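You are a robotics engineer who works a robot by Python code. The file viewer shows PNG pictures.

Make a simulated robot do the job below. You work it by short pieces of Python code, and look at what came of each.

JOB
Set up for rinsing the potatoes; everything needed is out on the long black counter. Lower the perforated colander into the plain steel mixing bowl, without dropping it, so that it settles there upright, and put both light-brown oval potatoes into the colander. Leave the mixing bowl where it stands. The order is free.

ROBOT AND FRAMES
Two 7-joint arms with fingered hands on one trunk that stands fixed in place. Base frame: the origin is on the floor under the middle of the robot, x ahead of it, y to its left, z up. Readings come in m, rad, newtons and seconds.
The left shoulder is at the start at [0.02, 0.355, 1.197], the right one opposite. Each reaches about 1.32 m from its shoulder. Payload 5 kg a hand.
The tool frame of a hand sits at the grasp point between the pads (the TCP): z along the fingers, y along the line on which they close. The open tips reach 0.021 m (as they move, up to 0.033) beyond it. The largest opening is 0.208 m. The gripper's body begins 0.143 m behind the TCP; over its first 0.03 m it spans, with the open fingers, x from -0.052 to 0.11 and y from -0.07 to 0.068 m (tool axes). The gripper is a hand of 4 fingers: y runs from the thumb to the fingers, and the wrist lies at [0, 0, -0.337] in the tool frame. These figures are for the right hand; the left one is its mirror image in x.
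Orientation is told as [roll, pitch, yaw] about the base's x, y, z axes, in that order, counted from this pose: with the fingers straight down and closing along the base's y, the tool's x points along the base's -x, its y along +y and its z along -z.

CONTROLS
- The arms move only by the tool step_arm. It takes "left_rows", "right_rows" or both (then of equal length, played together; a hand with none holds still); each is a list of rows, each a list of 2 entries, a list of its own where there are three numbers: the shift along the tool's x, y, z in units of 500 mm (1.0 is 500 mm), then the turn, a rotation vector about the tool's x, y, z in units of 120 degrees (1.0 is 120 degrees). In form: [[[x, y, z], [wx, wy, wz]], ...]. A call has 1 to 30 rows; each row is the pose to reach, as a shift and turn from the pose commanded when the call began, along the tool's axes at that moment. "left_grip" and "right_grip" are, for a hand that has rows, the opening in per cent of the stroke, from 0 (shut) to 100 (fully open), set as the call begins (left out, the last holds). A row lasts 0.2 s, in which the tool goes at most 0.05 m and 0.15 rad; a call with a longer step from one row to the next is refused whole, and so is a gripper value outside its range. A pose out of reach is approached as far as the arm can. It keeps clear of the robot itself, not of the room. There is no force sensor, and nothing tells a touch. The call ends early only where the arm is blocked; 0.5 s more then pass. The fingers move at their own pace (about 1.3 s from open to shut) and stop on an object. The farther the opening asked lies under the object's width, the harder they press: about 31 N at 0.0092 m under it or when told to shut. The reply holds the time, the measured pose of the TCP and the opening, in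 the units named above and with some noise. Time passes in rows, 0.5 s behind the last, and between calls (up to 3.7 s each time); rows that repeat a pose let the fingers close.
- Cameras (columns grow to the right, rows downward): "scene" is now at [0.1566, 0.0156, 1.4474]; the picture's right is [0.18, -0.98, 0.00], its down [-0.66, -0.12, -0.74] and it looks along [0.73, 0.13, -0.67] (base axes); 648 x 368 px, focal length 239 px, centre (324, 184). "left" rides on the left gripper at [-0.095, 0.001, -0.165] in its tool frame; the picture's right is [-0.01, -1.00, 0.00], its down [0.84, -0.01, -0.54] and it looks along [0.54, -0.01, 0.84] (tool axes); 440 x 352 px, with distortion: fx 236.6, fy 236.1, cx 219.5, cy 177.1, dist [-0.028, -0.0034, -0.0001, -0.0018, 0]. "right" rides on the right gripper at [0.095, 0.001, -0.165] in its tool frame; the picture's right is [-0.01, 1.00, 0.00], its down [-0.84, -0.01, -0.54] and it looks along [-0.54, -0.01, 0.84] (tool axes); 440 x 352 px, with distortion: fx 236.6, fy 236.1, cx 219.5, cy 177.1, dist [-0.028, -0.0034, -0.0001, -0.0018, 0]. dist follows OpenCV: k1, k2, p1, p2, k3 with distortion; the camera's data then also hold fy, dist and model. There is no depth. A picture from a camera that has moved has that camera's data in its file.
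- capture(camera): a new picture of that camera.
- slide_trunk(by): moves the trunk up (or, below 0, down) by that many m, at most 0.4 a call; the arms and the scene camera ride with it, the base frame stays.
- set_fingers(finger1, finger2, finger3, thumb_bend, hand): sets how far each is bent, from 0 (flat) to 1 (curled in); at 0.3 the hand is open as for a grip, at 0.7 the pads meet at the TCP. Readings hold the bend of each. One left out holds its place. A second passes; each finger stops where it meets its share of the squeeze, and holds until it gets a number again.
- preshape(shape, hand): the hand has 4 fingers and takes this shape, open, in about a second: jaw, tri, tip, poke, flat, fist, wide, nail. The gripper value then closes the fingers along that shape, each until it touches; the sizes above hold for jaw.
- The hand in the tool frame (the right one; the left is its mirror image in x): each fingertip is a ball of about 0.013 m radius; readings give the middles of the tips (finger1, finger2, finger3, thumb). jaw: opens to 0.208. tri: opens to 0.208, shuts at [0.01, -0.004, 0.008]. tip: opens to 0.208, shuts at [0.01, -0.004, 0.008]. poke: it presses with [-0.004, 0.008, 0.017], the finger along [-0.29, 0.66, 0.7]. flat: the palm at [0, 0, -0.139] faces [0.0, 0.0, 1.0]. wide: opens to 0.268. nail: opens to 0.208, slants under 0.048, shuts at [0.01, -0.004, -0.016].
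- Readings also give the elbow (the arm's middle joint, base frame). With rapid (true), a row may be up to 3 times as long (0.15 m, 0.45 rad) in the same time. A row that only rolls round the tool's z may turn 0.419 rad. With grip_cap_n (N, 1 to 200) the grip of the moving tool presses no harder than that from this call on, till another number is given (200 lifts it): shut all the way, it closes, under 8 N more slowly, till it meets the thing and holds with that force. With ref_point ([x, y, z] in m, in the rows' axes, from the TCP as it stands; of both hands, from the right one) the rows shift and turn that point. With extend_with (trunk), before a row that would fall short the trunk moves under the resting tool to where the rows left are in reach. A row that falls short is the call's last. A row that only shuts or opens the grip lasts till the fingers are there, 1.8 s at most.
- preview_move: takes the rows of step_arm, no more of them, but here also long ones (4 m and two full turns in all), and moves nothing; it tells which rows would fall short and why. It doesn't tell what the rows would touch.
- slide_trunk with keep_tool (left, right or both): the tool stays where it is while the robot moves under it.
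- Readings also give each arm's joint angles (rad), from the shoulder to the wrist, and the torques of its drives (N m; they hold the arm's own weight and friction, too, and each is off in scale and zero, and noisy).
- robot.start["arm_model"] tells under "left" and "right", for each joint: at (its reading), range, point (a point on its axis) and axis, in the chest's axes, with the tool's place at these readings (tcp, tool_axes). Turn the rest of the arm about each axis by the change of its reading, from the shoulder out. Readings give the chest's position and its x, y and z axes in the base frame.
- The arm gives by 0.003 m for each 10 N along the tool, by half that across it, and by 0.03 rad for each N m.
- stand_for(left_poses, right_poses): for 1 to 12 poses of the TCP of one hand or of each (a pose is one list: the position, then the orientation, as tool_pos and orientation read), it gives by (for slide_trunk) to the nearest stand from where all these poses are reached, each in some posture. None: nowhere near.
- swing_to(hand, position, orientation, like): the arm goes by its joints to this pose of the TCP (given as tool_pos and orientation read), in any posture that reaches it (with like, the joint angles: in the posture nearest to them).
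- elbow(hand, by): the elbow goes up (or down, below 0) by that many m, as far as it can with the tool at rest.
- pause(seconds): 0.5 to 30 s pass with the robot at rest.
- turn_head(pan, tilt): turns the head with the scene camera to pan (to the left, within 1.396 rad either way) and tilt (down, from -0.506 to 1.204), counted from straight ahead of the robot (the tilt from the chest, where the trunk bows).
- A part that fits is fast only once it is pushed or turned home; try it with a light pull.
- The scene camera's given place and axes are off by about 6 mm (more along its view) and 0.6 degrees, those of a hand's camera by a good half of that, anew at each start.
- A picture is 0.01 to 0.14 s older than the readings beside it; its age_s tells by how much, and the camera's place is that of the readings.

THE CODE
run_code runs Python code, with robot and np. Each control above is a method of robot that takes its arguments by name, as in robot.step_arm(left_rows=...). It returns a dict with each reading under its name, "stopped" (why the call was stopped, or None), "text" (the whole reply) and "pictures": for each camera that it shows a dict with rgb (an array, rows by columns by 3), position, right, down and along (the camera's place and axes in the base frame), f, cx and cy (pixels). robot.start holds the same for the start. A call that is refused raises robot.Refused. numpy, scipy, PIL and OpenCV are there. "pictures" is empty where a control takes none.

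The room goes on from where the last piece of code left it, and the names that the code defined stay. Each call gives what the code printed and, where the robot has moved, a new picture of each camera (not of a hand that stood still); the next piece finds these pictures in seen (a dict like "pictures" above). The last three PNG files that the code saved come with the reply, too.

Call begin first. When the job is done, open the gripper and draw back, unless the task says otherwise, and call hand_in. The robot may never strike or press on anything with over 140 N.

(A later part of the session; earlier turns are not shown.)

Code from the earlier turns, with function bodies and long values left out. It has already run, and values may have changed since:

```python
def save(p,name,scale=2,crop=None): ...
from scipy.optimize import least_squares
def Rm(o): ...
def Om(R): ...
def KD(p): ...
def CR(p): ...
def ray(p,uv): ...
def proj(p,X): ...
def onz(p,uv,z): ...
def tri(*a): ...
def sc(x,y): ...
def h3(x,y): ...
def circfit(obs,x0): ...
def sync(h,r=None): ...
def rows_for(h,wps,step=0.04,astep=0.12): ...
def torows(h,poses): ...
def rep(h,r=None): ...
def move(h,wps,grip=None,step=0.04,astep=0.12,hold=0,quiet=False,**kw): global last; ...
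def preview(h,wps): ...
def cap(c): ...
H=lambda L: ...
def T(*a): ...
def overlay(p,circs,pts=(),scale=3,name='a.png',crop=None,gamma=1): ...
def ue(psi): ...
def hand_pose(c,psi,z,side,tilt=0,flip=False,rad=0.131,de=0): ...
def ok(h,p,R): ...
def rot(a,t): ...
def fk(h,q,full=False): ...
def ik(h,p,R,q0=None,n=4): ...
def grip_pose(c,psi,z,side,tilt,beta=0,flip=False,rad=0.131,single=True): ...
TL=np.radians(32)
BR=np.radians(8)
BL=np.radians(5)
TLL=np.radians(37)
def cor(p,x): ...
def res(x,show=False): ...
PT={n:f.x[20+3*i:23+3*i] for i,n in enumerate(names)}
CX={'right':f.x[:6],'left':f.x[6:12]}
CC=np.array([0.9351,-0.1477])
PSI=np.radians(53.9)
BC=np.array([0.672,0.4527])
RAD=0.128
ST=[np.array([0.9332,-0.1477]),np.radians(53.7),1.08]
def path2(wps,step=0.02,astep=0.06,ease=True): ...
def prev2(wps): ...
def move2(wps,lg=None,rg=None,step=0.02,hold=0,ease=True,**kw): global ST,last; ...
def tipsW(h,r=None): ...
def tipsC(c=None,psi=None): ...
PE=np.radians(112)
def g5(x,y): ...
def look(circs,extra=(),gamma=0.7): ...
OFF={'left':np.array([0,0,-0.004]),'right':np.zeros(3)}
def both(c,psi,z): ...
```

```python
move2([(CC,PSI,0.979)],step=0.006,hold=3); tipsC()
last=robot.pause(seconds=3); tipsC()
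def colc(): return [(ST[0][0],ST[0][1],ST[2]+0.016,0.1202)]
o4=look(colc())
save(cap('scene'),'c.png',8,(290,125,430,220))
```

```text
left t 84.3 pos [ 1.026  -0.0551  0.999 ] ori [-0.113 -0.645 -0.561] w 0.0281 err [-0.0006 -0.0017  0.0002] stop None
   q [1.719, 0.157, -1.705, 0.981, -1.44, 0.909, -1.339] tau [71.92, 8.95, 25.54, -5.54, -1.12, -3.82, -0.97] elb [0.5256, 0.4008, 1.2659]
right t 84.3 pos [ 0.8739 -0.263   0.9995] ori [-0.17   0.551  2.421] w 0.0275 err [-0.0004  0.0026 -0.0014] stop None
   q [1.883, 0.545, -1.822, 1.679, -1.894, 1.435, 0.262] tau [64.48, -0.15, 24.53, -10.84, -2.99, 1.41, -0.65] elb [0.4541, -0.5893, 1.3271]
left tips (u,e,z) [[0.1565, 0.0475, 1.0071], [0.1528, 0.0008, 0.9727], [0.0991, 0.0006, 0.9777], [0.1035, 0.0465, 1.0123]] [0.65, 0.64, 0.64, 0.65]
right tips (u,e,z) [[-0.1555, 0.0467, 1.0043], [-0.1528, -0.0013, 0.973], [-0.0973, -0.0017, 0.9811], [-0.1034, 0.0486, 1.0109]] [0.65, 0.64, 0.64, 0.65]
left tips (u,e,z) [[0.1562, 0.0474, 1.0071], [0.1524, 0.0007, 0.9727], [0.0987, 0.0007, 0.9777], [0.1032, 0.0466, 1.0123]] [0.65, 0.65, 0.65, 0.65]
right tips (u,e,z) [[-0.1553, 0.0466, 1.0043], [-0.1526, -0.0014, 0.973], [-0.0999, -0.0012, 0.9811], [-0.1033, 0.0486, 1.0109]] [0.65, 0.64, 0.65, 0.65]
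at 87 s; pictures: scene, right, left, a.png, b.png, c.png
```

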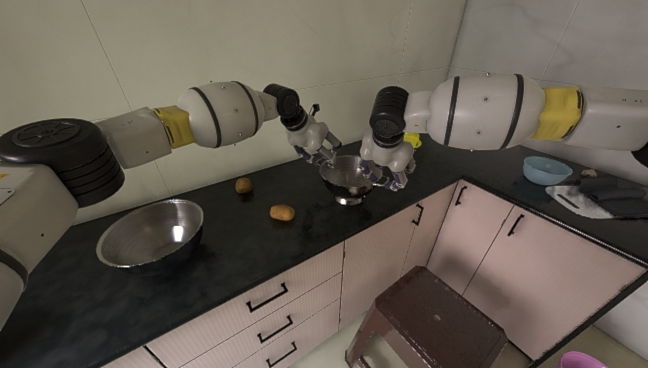

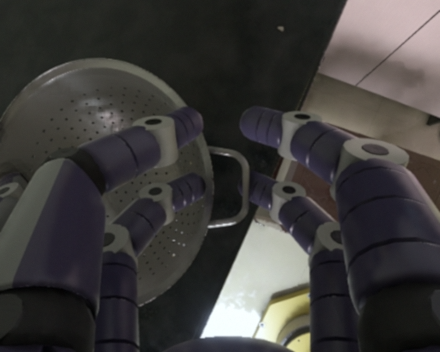

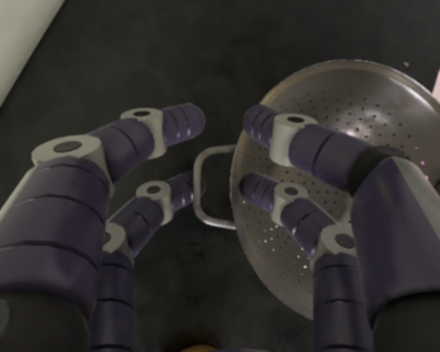

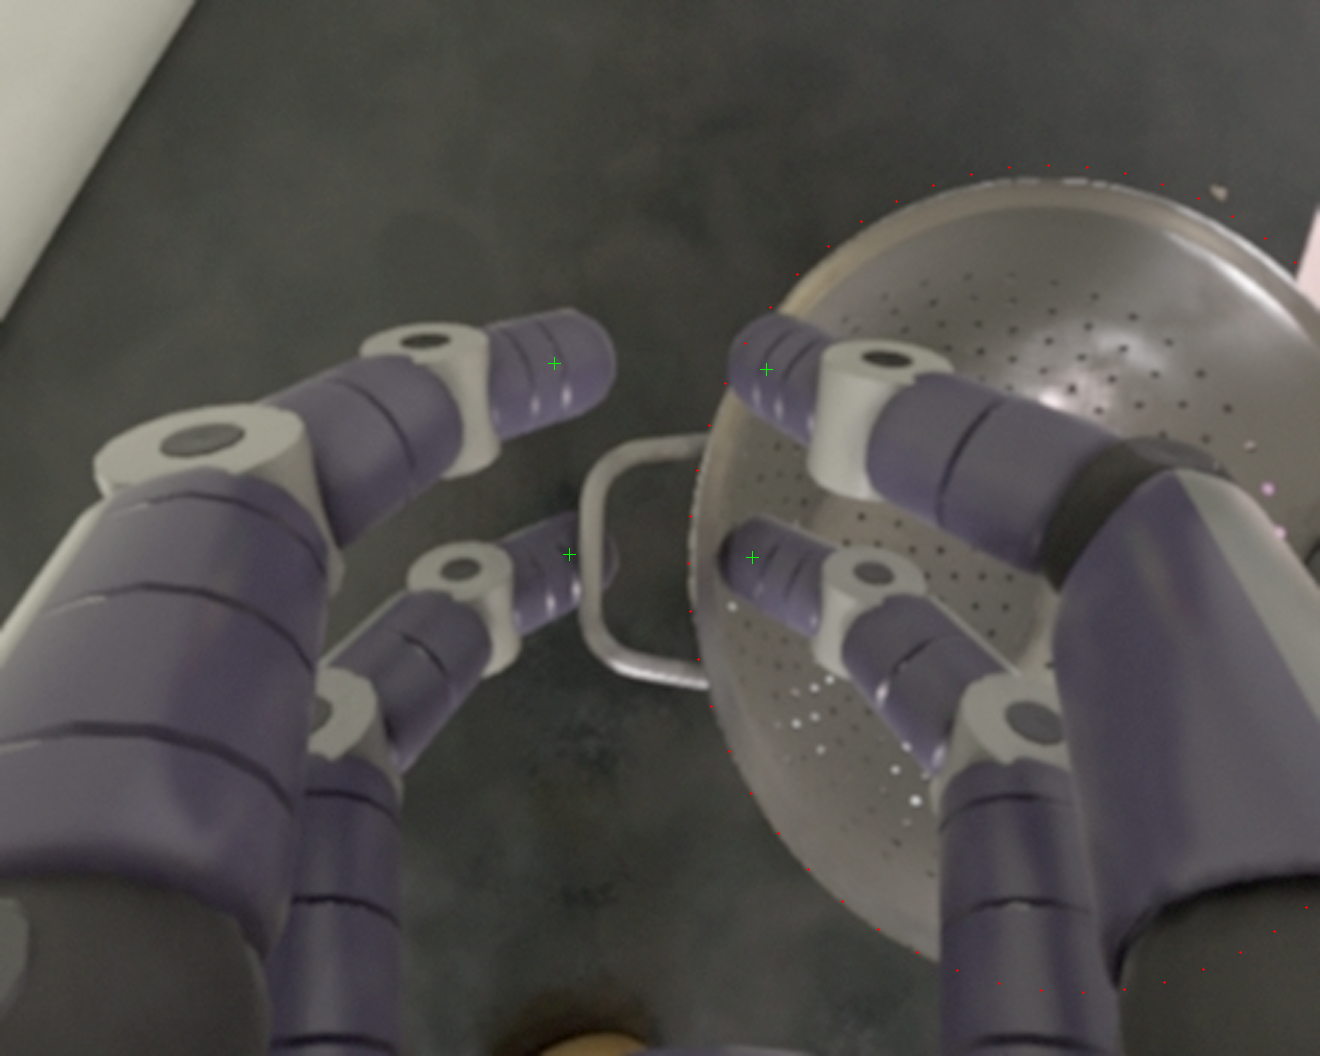

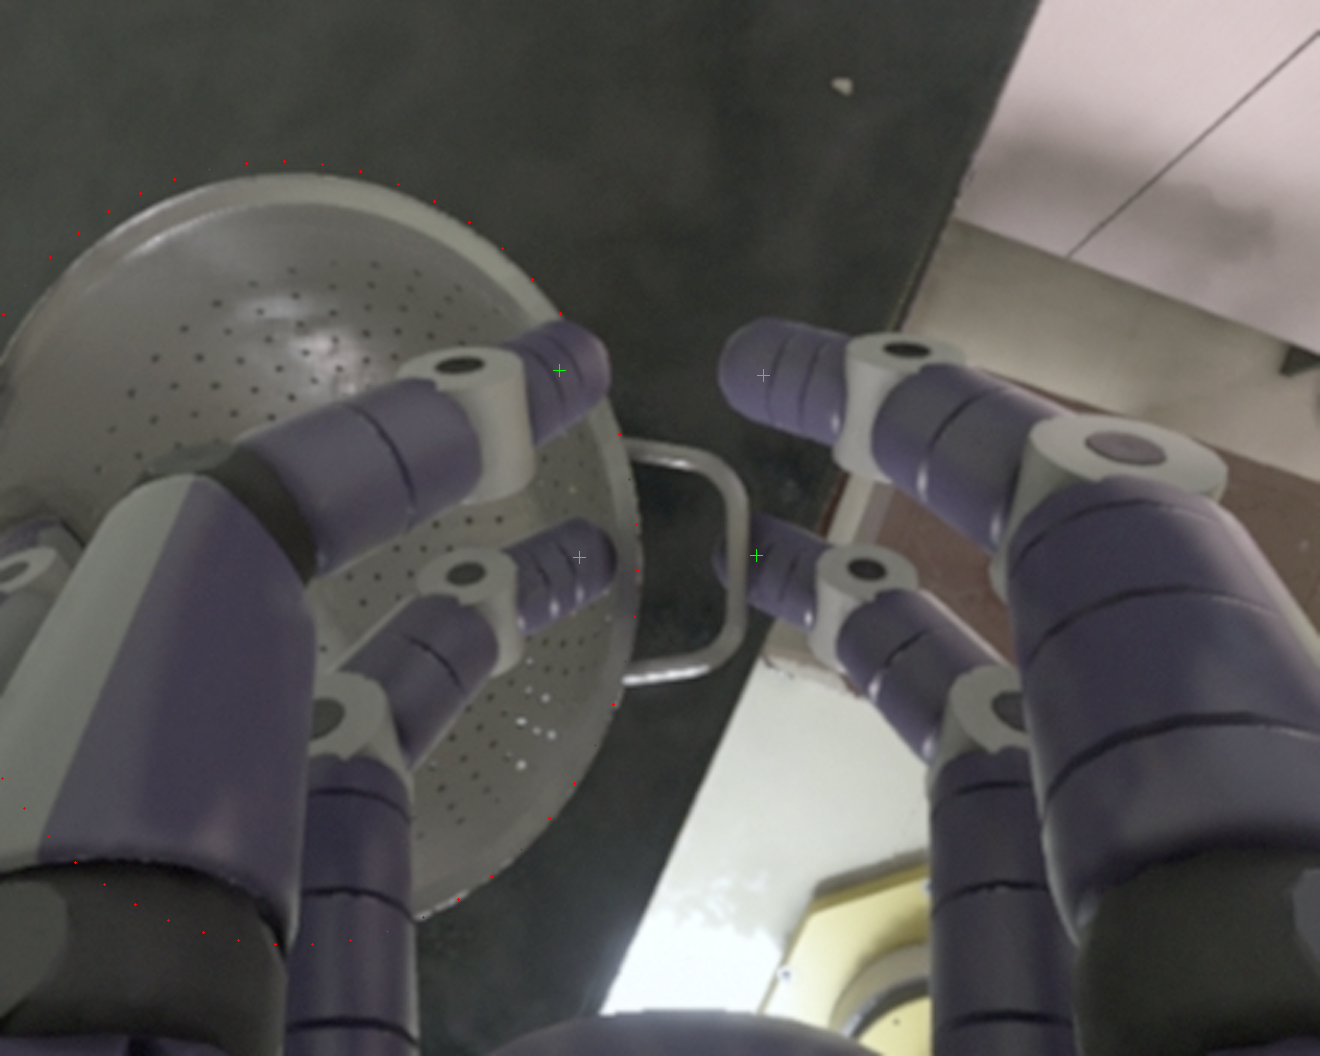

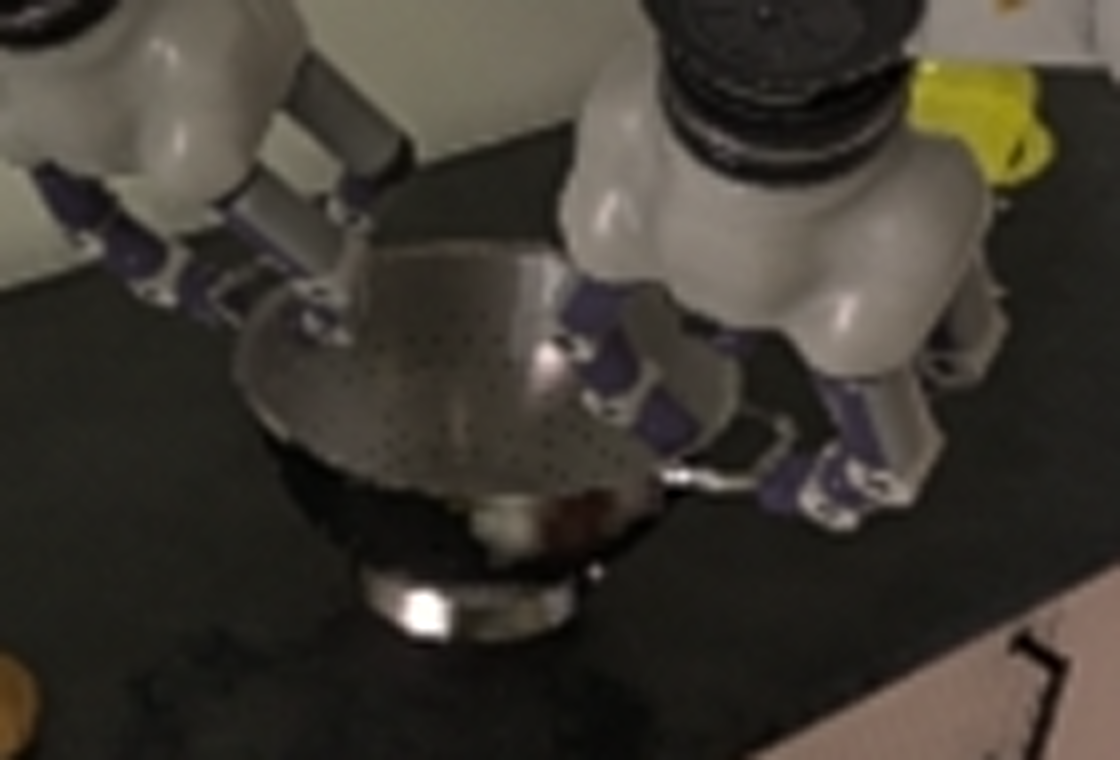

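```python
move2([(CC,PSI,0.979)],lg=11.7,rg=11.7,hold=4); tipsC()
PE=np.radians(110); BC=np.array([0.6705,0.452])
def mid(t): return CC+(BC-CC)*t,PSI+(PE-PSI)*t
move2([(*mid(0.03),1.07)],step=0.012)
move2([(*mid(0.33),1.115)],step=0.016); tipsC()
o5=look(colc())
```

```text
left t 88.8 pos [ 1.0266 -0.0544  0.9994] ori [-0.112 -0.643 -0.56 ] w 0.0247 err [ 0.     -0.001   0.0006] stop None
   q [1.717, 0.159, -1.705, 0.979, -1.44, 0.909, -1.34] tau [71.11, 5.84, 25.6, -6.49, -0.85, -4.05, -1.07] elb [0.5256, 0.4008, 1.2659]
right t 88.8 pos [ 0.8737 -0.2633  0.9995] ori [-0.17   0.551  2.421] w 0.0251 err [-0.0006  0.0023 -0.0014] stop None
   q [1.883, 0.546, -1.822, 1.681, -1.894, 1.435, 0.262] tau [66.42, 0.76, 27.82, -10.67, -2.99, 1.49, -1.19] elb [0.4548, -0.591, 1.3253]
left tips (u,e,z) [[0.155, 0.0461, 1.0085], [0.1541, 0.0016, 0.9728], [0.0991, 0.0019, 0.9763], [0.1059, 0.047, 1.0118]] [0.65, 0.64, 0.64, 0.65]
right tips (u,e,z) [[-0.1561, 0.0465, 1.0041], [-0.1532, -0.0013, 0.973], [-0.0987, -0.0016, 0.9805], [-0.107, 0.0473, 1.0113]] [0.65, 0.65, 0.64, 0.65]
left t 91.9 pos [ 1.0145 -0.0369  1.0913] ori [-0.12  -0.645 -0.529] w 0.0248 err [-0.0013 -0.0041  0.0015] stop None
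   q [1.808, 0.194, -1.667, 1.012, -1.41, 1.002, -1.307] tau [72.38, 9.22, 25.09, -8.55, -2.18, -4.0, -1.03] elb [0.5124, 0.4173, 1.3114]
right t 91.9 pos [ 0.8698 -0.2483  1.0916] ori [-0.175  0.548  2.446] w 0.0252 err [-0.0001  0.001  -0.0003] stop None
   q [1.967, 0.527, -1.765, 1.642, -1.801, 1.494, 0.182] tau [64.75, 3.16, 25.82, -12.35, -3.0, 2.21, -0.94] elb [0.447, -0.5795, 1.3668]
left t 97.1 pos [0.9026 0.1657 1.136 ] ori [-0.13  -0.643 -0.232] w 0.0244 err [-0.002  -0.003   0.0012] stop None
   q [2.012, 0.614, -1.794, 1.607, -1.567, 1.037, -0.796] tau [58.35, 2.95, 29.61, -12.39, -3.23, -2.1, -1.2] elb [0.4176, 0.6196, 1.3774]
right t 97.1 pos [ 0.8273 -0.0764  1.1374] ori [-0.182  0.551  2.73 ] w 0.0247 err [-0.0003  0.0045  0.0005] stop None
   q [1.99, 0.36, -1.672, 1.637, -1.74, 1.464, 0.075] tau [64.47, 8.89, 24.1, -16.14, -3.17, 2.02, -0.87] elb [0.4714, -0.4984, 1.392]
left tips (u,e,z) [[0.1523, 0.0447, 1.1448], [0.1496, -0.0007, 1.1097], [0.0997, -0.0006, 1.1144], [0.1033, 0.0452, 1.1488]] [0.65, 0.65, 0.65, 0.65]
right tips (u,e,z) [[-0.1537, 0.0465, 1.1418], [-0.1474, -0.0016, 1.1114], [-0.0978, -0.0018, 1.1196], [-0.1046, 0.0477, 1.1495]] [0.65, 0.65, 0.65, 0.65]
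at 97 s; pictures: scene, right, left, a.png, b.png
```

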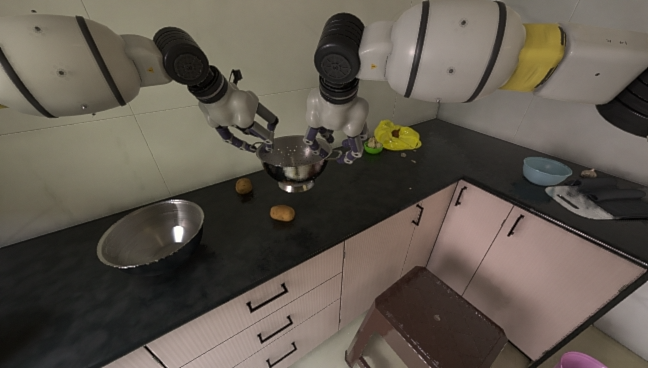

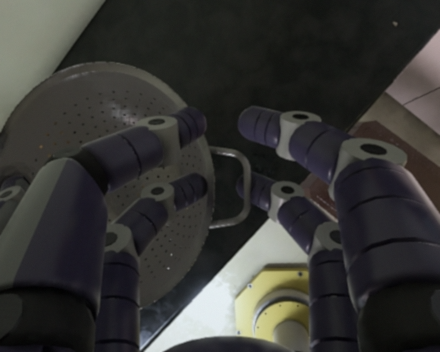

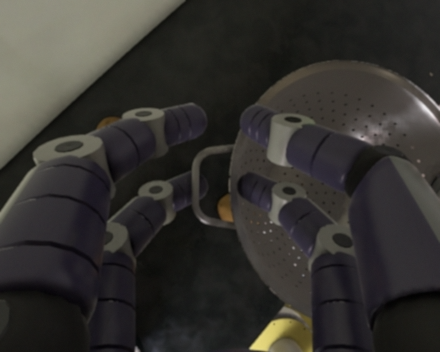

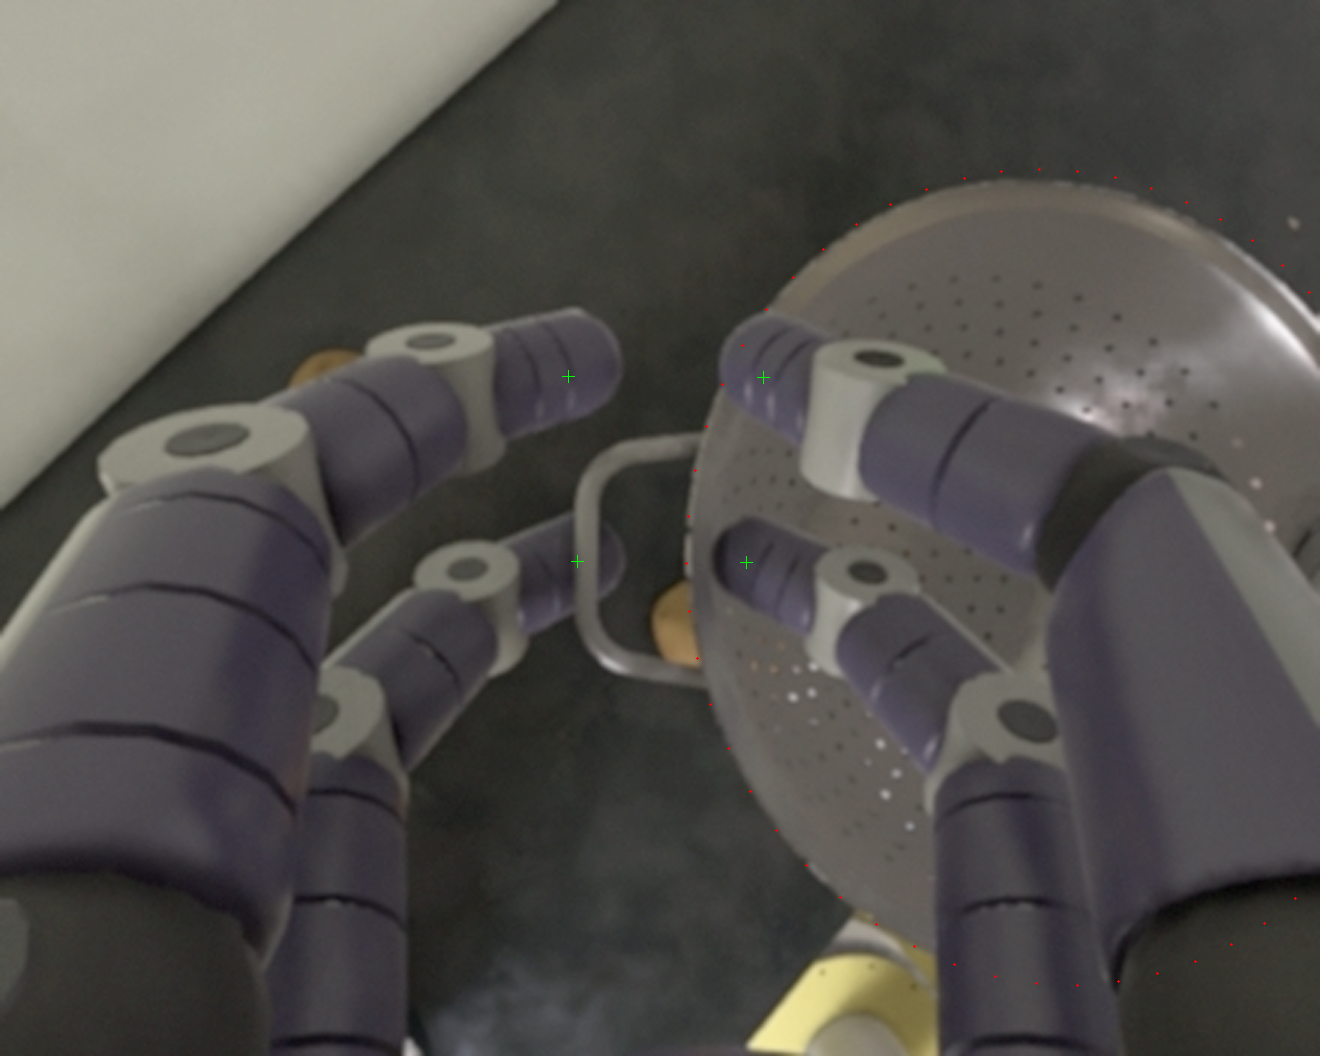

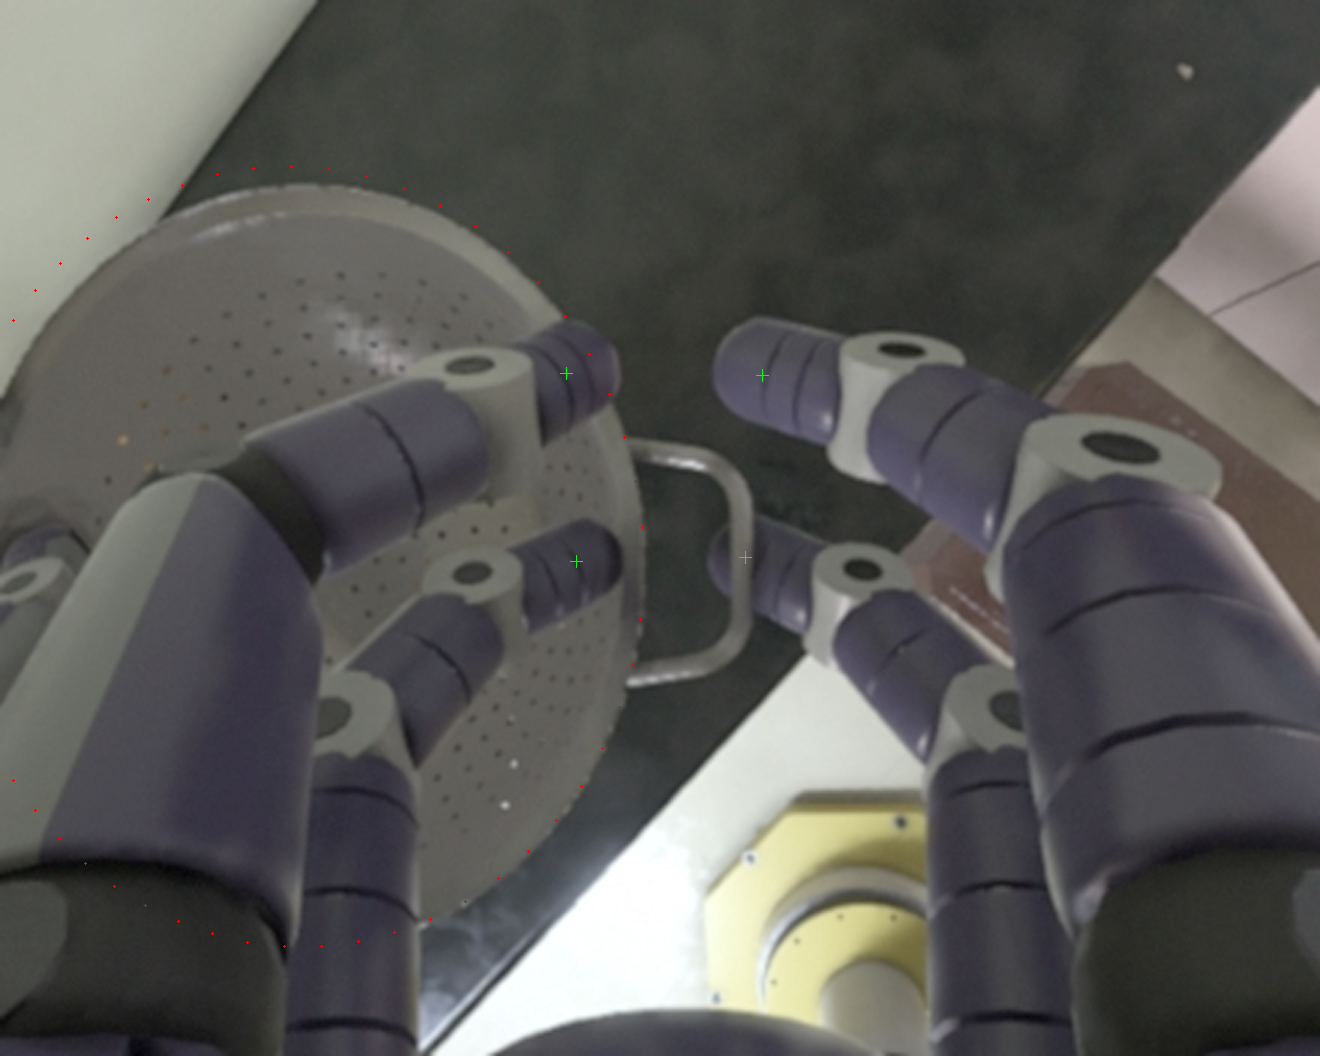

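```python
move2([(*mid(0.66),1.115)],step=0.016); tipsC()
move2([(*mid(1.0),1.115)],step=0.016,hold=2); tipsC()
last=robot.turn_head(pan=0.68,tilt=0.65)
BW=(BC[0],BC[1],0.974,0.1306)
o6=look(colc()+[BW])
save(cap('scene'),'c.png',5,(220,60,440,230))
```

```text
left t 102.6 pos [0.7762 0.3746 1.1352] ori [-0.134 -0.645  0.103] w 0.0243 err [-0.0005 -0.0039  0.0004] stop None
   q [2.176, 1.002, -1.878, 2.007, -1.707, 1.206, -0.466] tau [42.25, -9.15, 29.12, -10.37, -3.48, -0.44, -1.08] elb [0.277, 0.765, 1.3623]
right t 102.6 pos [0.7813 0.1195 1.1371] ori [-0.185  0.547  3.051] w 0.0248 err [-0.0016  0.0021  0.0002] stop None
   q [1.97, 0.127, -1.614, 1.531, -1.705, 1.367, -0.084] tau [64.43, 12.69, 24.15, -16.08, -3.65, 1.46, -1.11] elb [0.4886, -0.3822, 1.3929]
left tips (u,e,z) [[0.1522, 0.0448, 1.144], [0.1489, -0.0004, 1.1087], [0.0983, -0.0002, 1.1143], [0.1031, 0.0458, 1.1481]] [0.65, 0.65, 0.65, 0.65]
right tips (u,e,z) [[-0.1558, 0.0465, 1.1413], [-0.1494, -0.0017, 1.1111], [-0.0998, -0.0018, 1.1194], [-0.1067, 0.0478, 1.1491]] [0.65, 0.65, 0.65, 0.65]
left t 108.4 pos [0.6431 0.5774 1.1344] ori [-0.129 -0.642  0.427] w 0.0247 err [-0.0002 -0.0031 -0.0004] stop None
   q [2.293, 1.396, -1.864, 2.222, -1.778, 1.489, -0.384] tau [25.53, -20.06, 27.13, -8.13, -3.58, 0.48, -1.29] elb [0.1184, 0.8509, 1.272]
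right t 108.4 pos [0.7341 0.3386 1.1365] ori [-0.183  0.548 -2.891] w 0.0247 err [-0.0004  0.0028 -0.0004] stop None
   q [1.927, -0.192, -1.541, 1.223, -1.669, 1.272, -0.387] tau [61.11, 19.94, 19.12, -14.44, -4.34, 0.86, -1.22] elb [0.4823, -0.2221, 1.3692]
left tips (u,e,z) [[0.153, 0.0444, 1.1432], [0.1501, -0.001, 1.1081], [0.0995, -0.001, 1.1134], [0.1039, 0.0451, 1.1472]] [0.65, 0.66, 0.65, 0.65]
right tips (u,e,z) [[-0.155, 0.0489, 1.1408], [-0.149, 0.0007, 1.1105], [-0.0994, 0.0002, 1.1188], [-0.1059, 0.0499, 1.1485]] [0.65, 0.65, 0.65, 0.65]
at 110 s; pictures: scene, right, left, a.png, b.png, c.png
```

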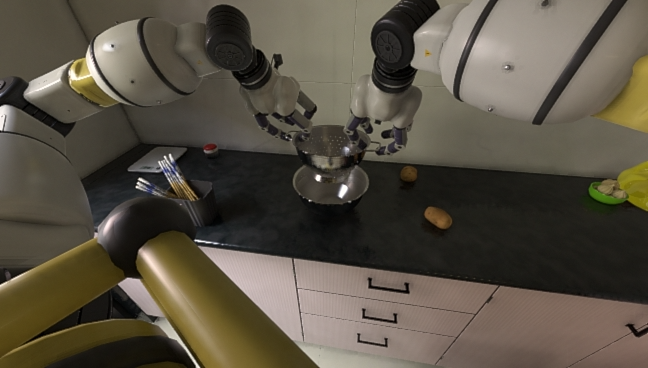

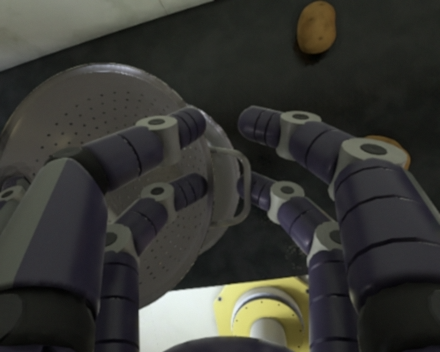

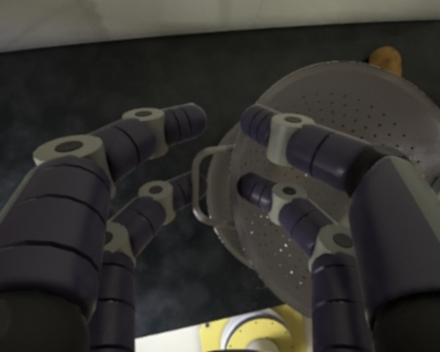

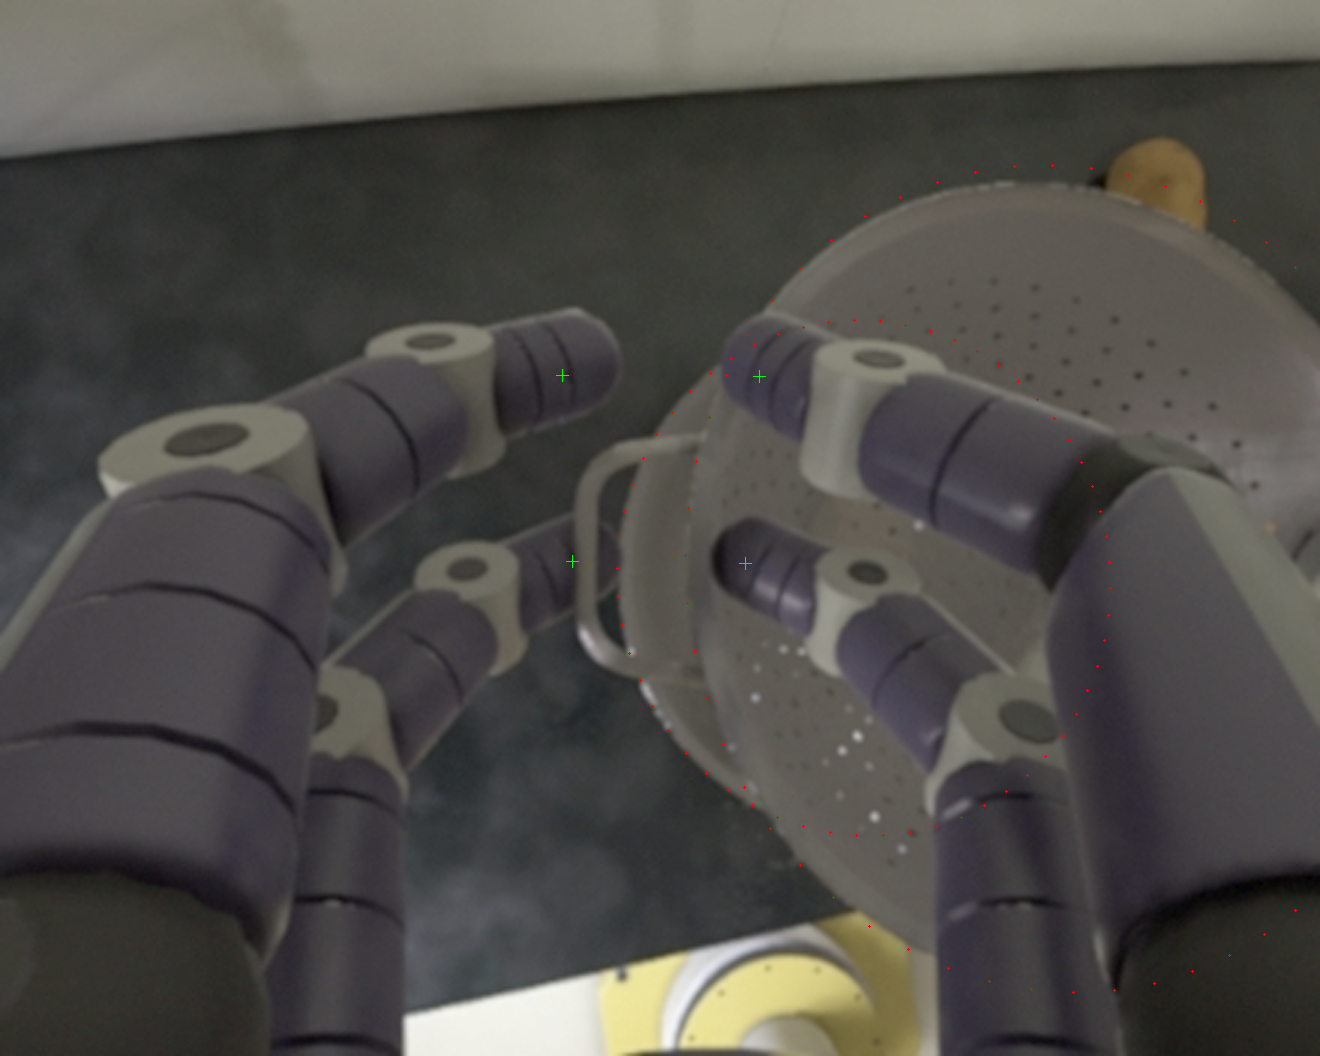

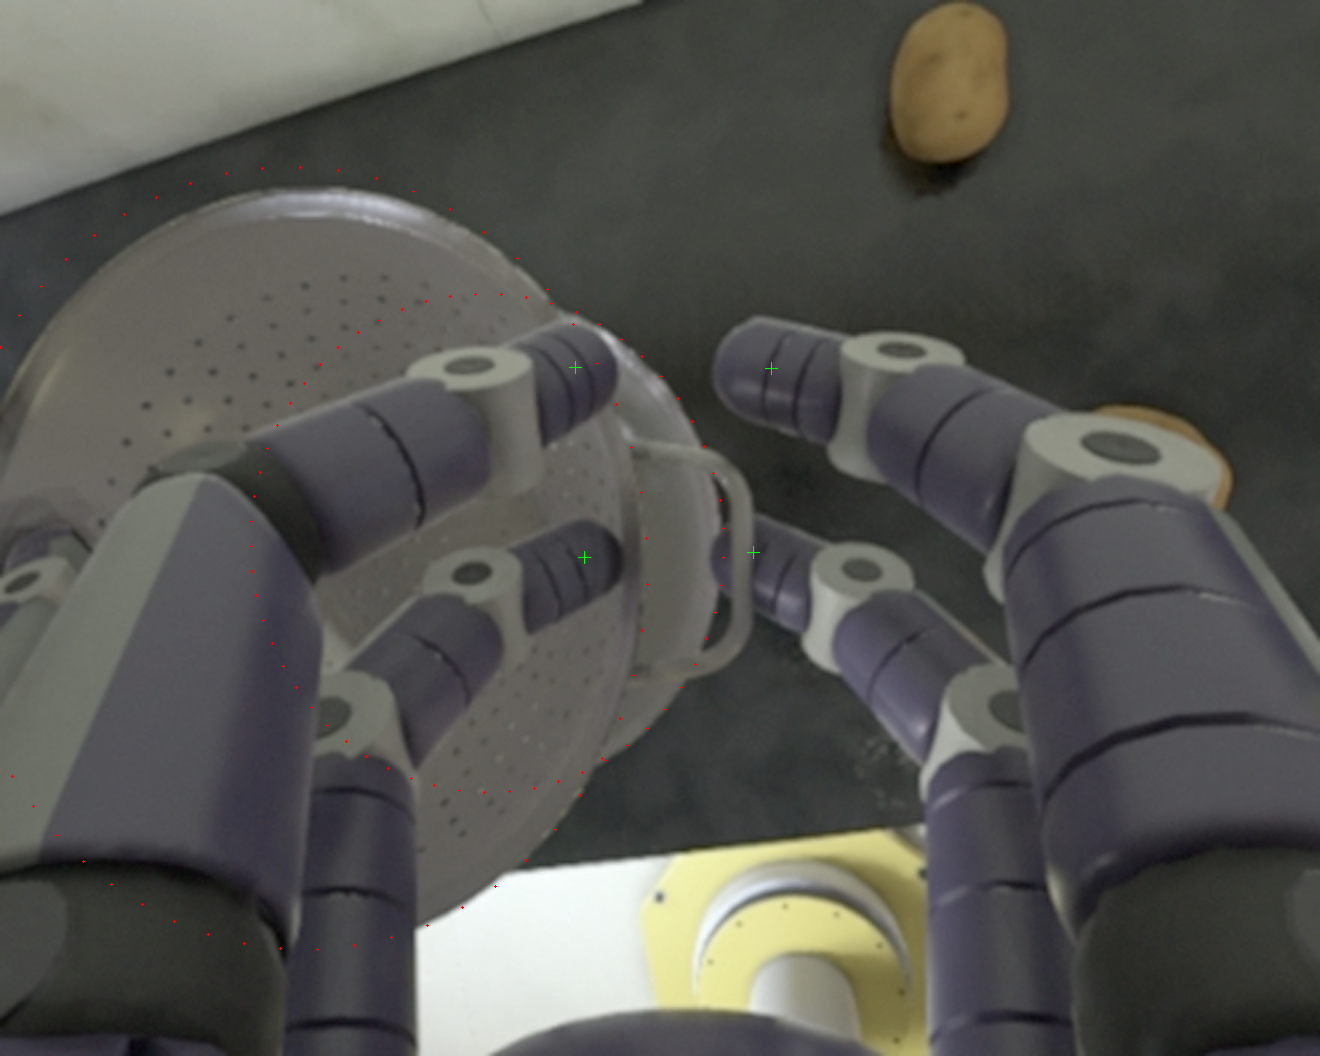

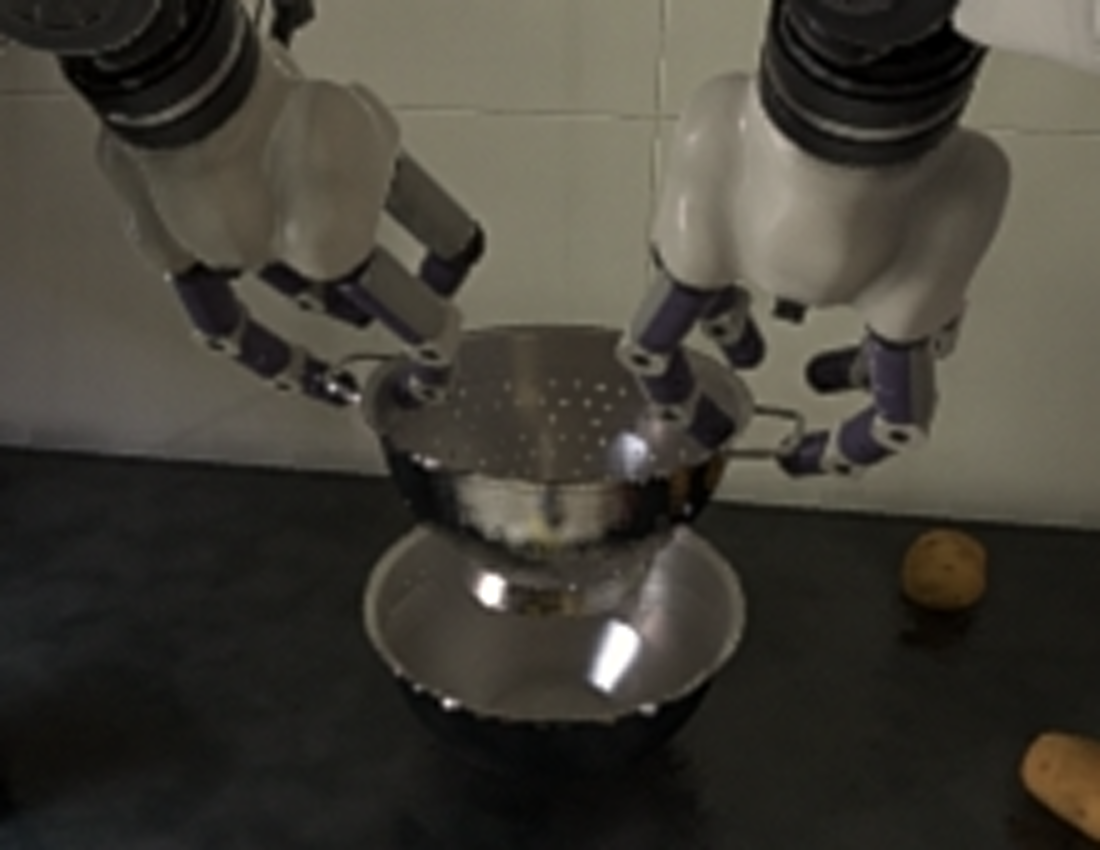

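```python
def tiltfit(obs,c0,rad=0.1202,psi=None,fixz=False):
    u,e=ue(ST[1] if psi is None else psi)
    def rs(x):
        n=np.array([0,0,1.])+x[3]*u+x[4]*e; n/=np.linalg.norm(n); r=[]
        for p,L in obs:
            for uv in L:
                o,d=ray(p,uv); X=o+d*((x[:3]-o)@n)/(d@n); r.append(np.linalg.norm(X-x[:3])-rad)
        if fixz: r+=[(x[2]-c0[2])*10,x[3],x[4]]
        return r
    f=least_squares(rs,np.r_[c0,0,0]); d=f.x[:3]-c0
    print('centre',f.x[:3],'d(u,e,z)',np.array([d@u,d@e,d[2]]),'normal lean deg (u,e)',np.degrees(f.x[3:]),'rms',np.std(f.fun)); return f.x
pl,pr=cor(o6['left'],CX['left']),cor(o6['right'],CX['right'])
tiltfit([(pl,H([(770,308),(850,235),(930,196),(1020,182),(1110,191),(1210,233),(1310,320),(690,540),(700,660),(755,795),(850,905),(930,950)])),(pr,H([(5,400),(80,288),(170,222),(310,186),(420,210),(520,272),(638,570),(607,755),(540,848),(425,922)]))],np.r_[BC,1.131])
tiltfit([(pl,H([(705,378),(655,432),(622,520),(620,610),(643,690),(700,765),(745,800)])),(pr,H([(600,328),(660,380),(697,440),(718,560),(685,680),(650,727),(610,757)]))],np.r_[BC,0.974],0.1306,fixz=True)
```

```text
centre [0.6706 0.4516 1.1251] d(u,e,z) [-0.0004 -0.0001 -0.0059] normal lean deg (u,e) [0.5908 2.1961] rms 0.0012286111827320531
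centre [0.6699 0.4526 0.974 ] d(u,e,z) [ 0.0008 -0.0004 -0.    ] normal lean deg (u,e) [ 0.0024 -0.0005] rms 0.0007223560591772551
at 110 s; pictures: none, as the robot has not moved
```

```python
BC=np.array([0.6703,0.4524])
move2([(BC,PE,1.03)],step=0.012)
move2([(BC,PE,0.99)],step=0.008,hold=2); tipsC()
o7=look([BW])
save(cap('scene'),'c.png',6,(240,100,420,230))
```

```text
left t 112.7 pos [0.6421 0.5783 1.0498] ori [-0.13  -0.644  0.428] w 0.0251 err [-0.001  -0.0026  0.    ] stop None
   q [2.224, 1.449, -1.969, 2.29, -1.918, 1.381, -0.328] tau [26.99, -16.72, 28.32, -6.51, -3.69, 0.31, -1.2] elb [0.1077, 0.8574, 1.2438]
right t 112.7 pos [0.7338 0.3398 1.0513] ori [-0.184  0.547 -2.892] w 0.0243 err [-0.0005  0.0036 -0.0006] stop None
   q [1.848, -0.182, -1.616, 1.293, -1.747, 1.199, -0.312] tau [64.1, 21.42, 23.75, -14.3, -3.97, 1.27, -1.3] elb [0.4946, -0.2273, 1.3295]
left t 114.8 pos [0.644  0.5781 1.0104] ori [-0.129 -0.642  0.429] w 0.0245 err [ 0.0009 -0.0028  0.0006] stop None
   q [2.157, 1.463, -1.988, 2.307, -1.99, 1.333, -0.302] tau [25.25, -16.57, 29.84, -5.62, -3.62, 0.77, -1.27] elb [0.1038, 0.8606, 1.233]
right t 114.8 pos [0.7321 0.3405 1.0125] ori [-0.182  0.547 -2.892] w 0.0248 err [-0.0022  0.0043  0.0006] stop None
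   q [1.812, -0.182, -1.649, 1.314, -1.787, 1.169, -0.281] tau [62.11, 20.4, 22.41, -14.26, -3.78, 1.4, -1.06] elb [0.4983, -0.2253, 1.3107]
left tips (u,e,z) [[0.1529, 0.0454, 1.0192], [0.1497, 0.0006, 0.9839], [0.0994, 0.0002, 0.9894], [0.1039, 0.0463, 1.0232]] [0.65, 0.65, 0.65, 0.65]
right tips (u,e,z) [[-0.153, 0.0477, 1.0167], [-0.1469, -0.0005, 0.9866], [-0.0989, -0.0003, 0.9953], [-0.1039, 0.0487, 1.0245]] [0.65, 0.65, 0.65, 0.65]
at 115 s; pictures: scene, right, left, a.png, b.png, c.png
```

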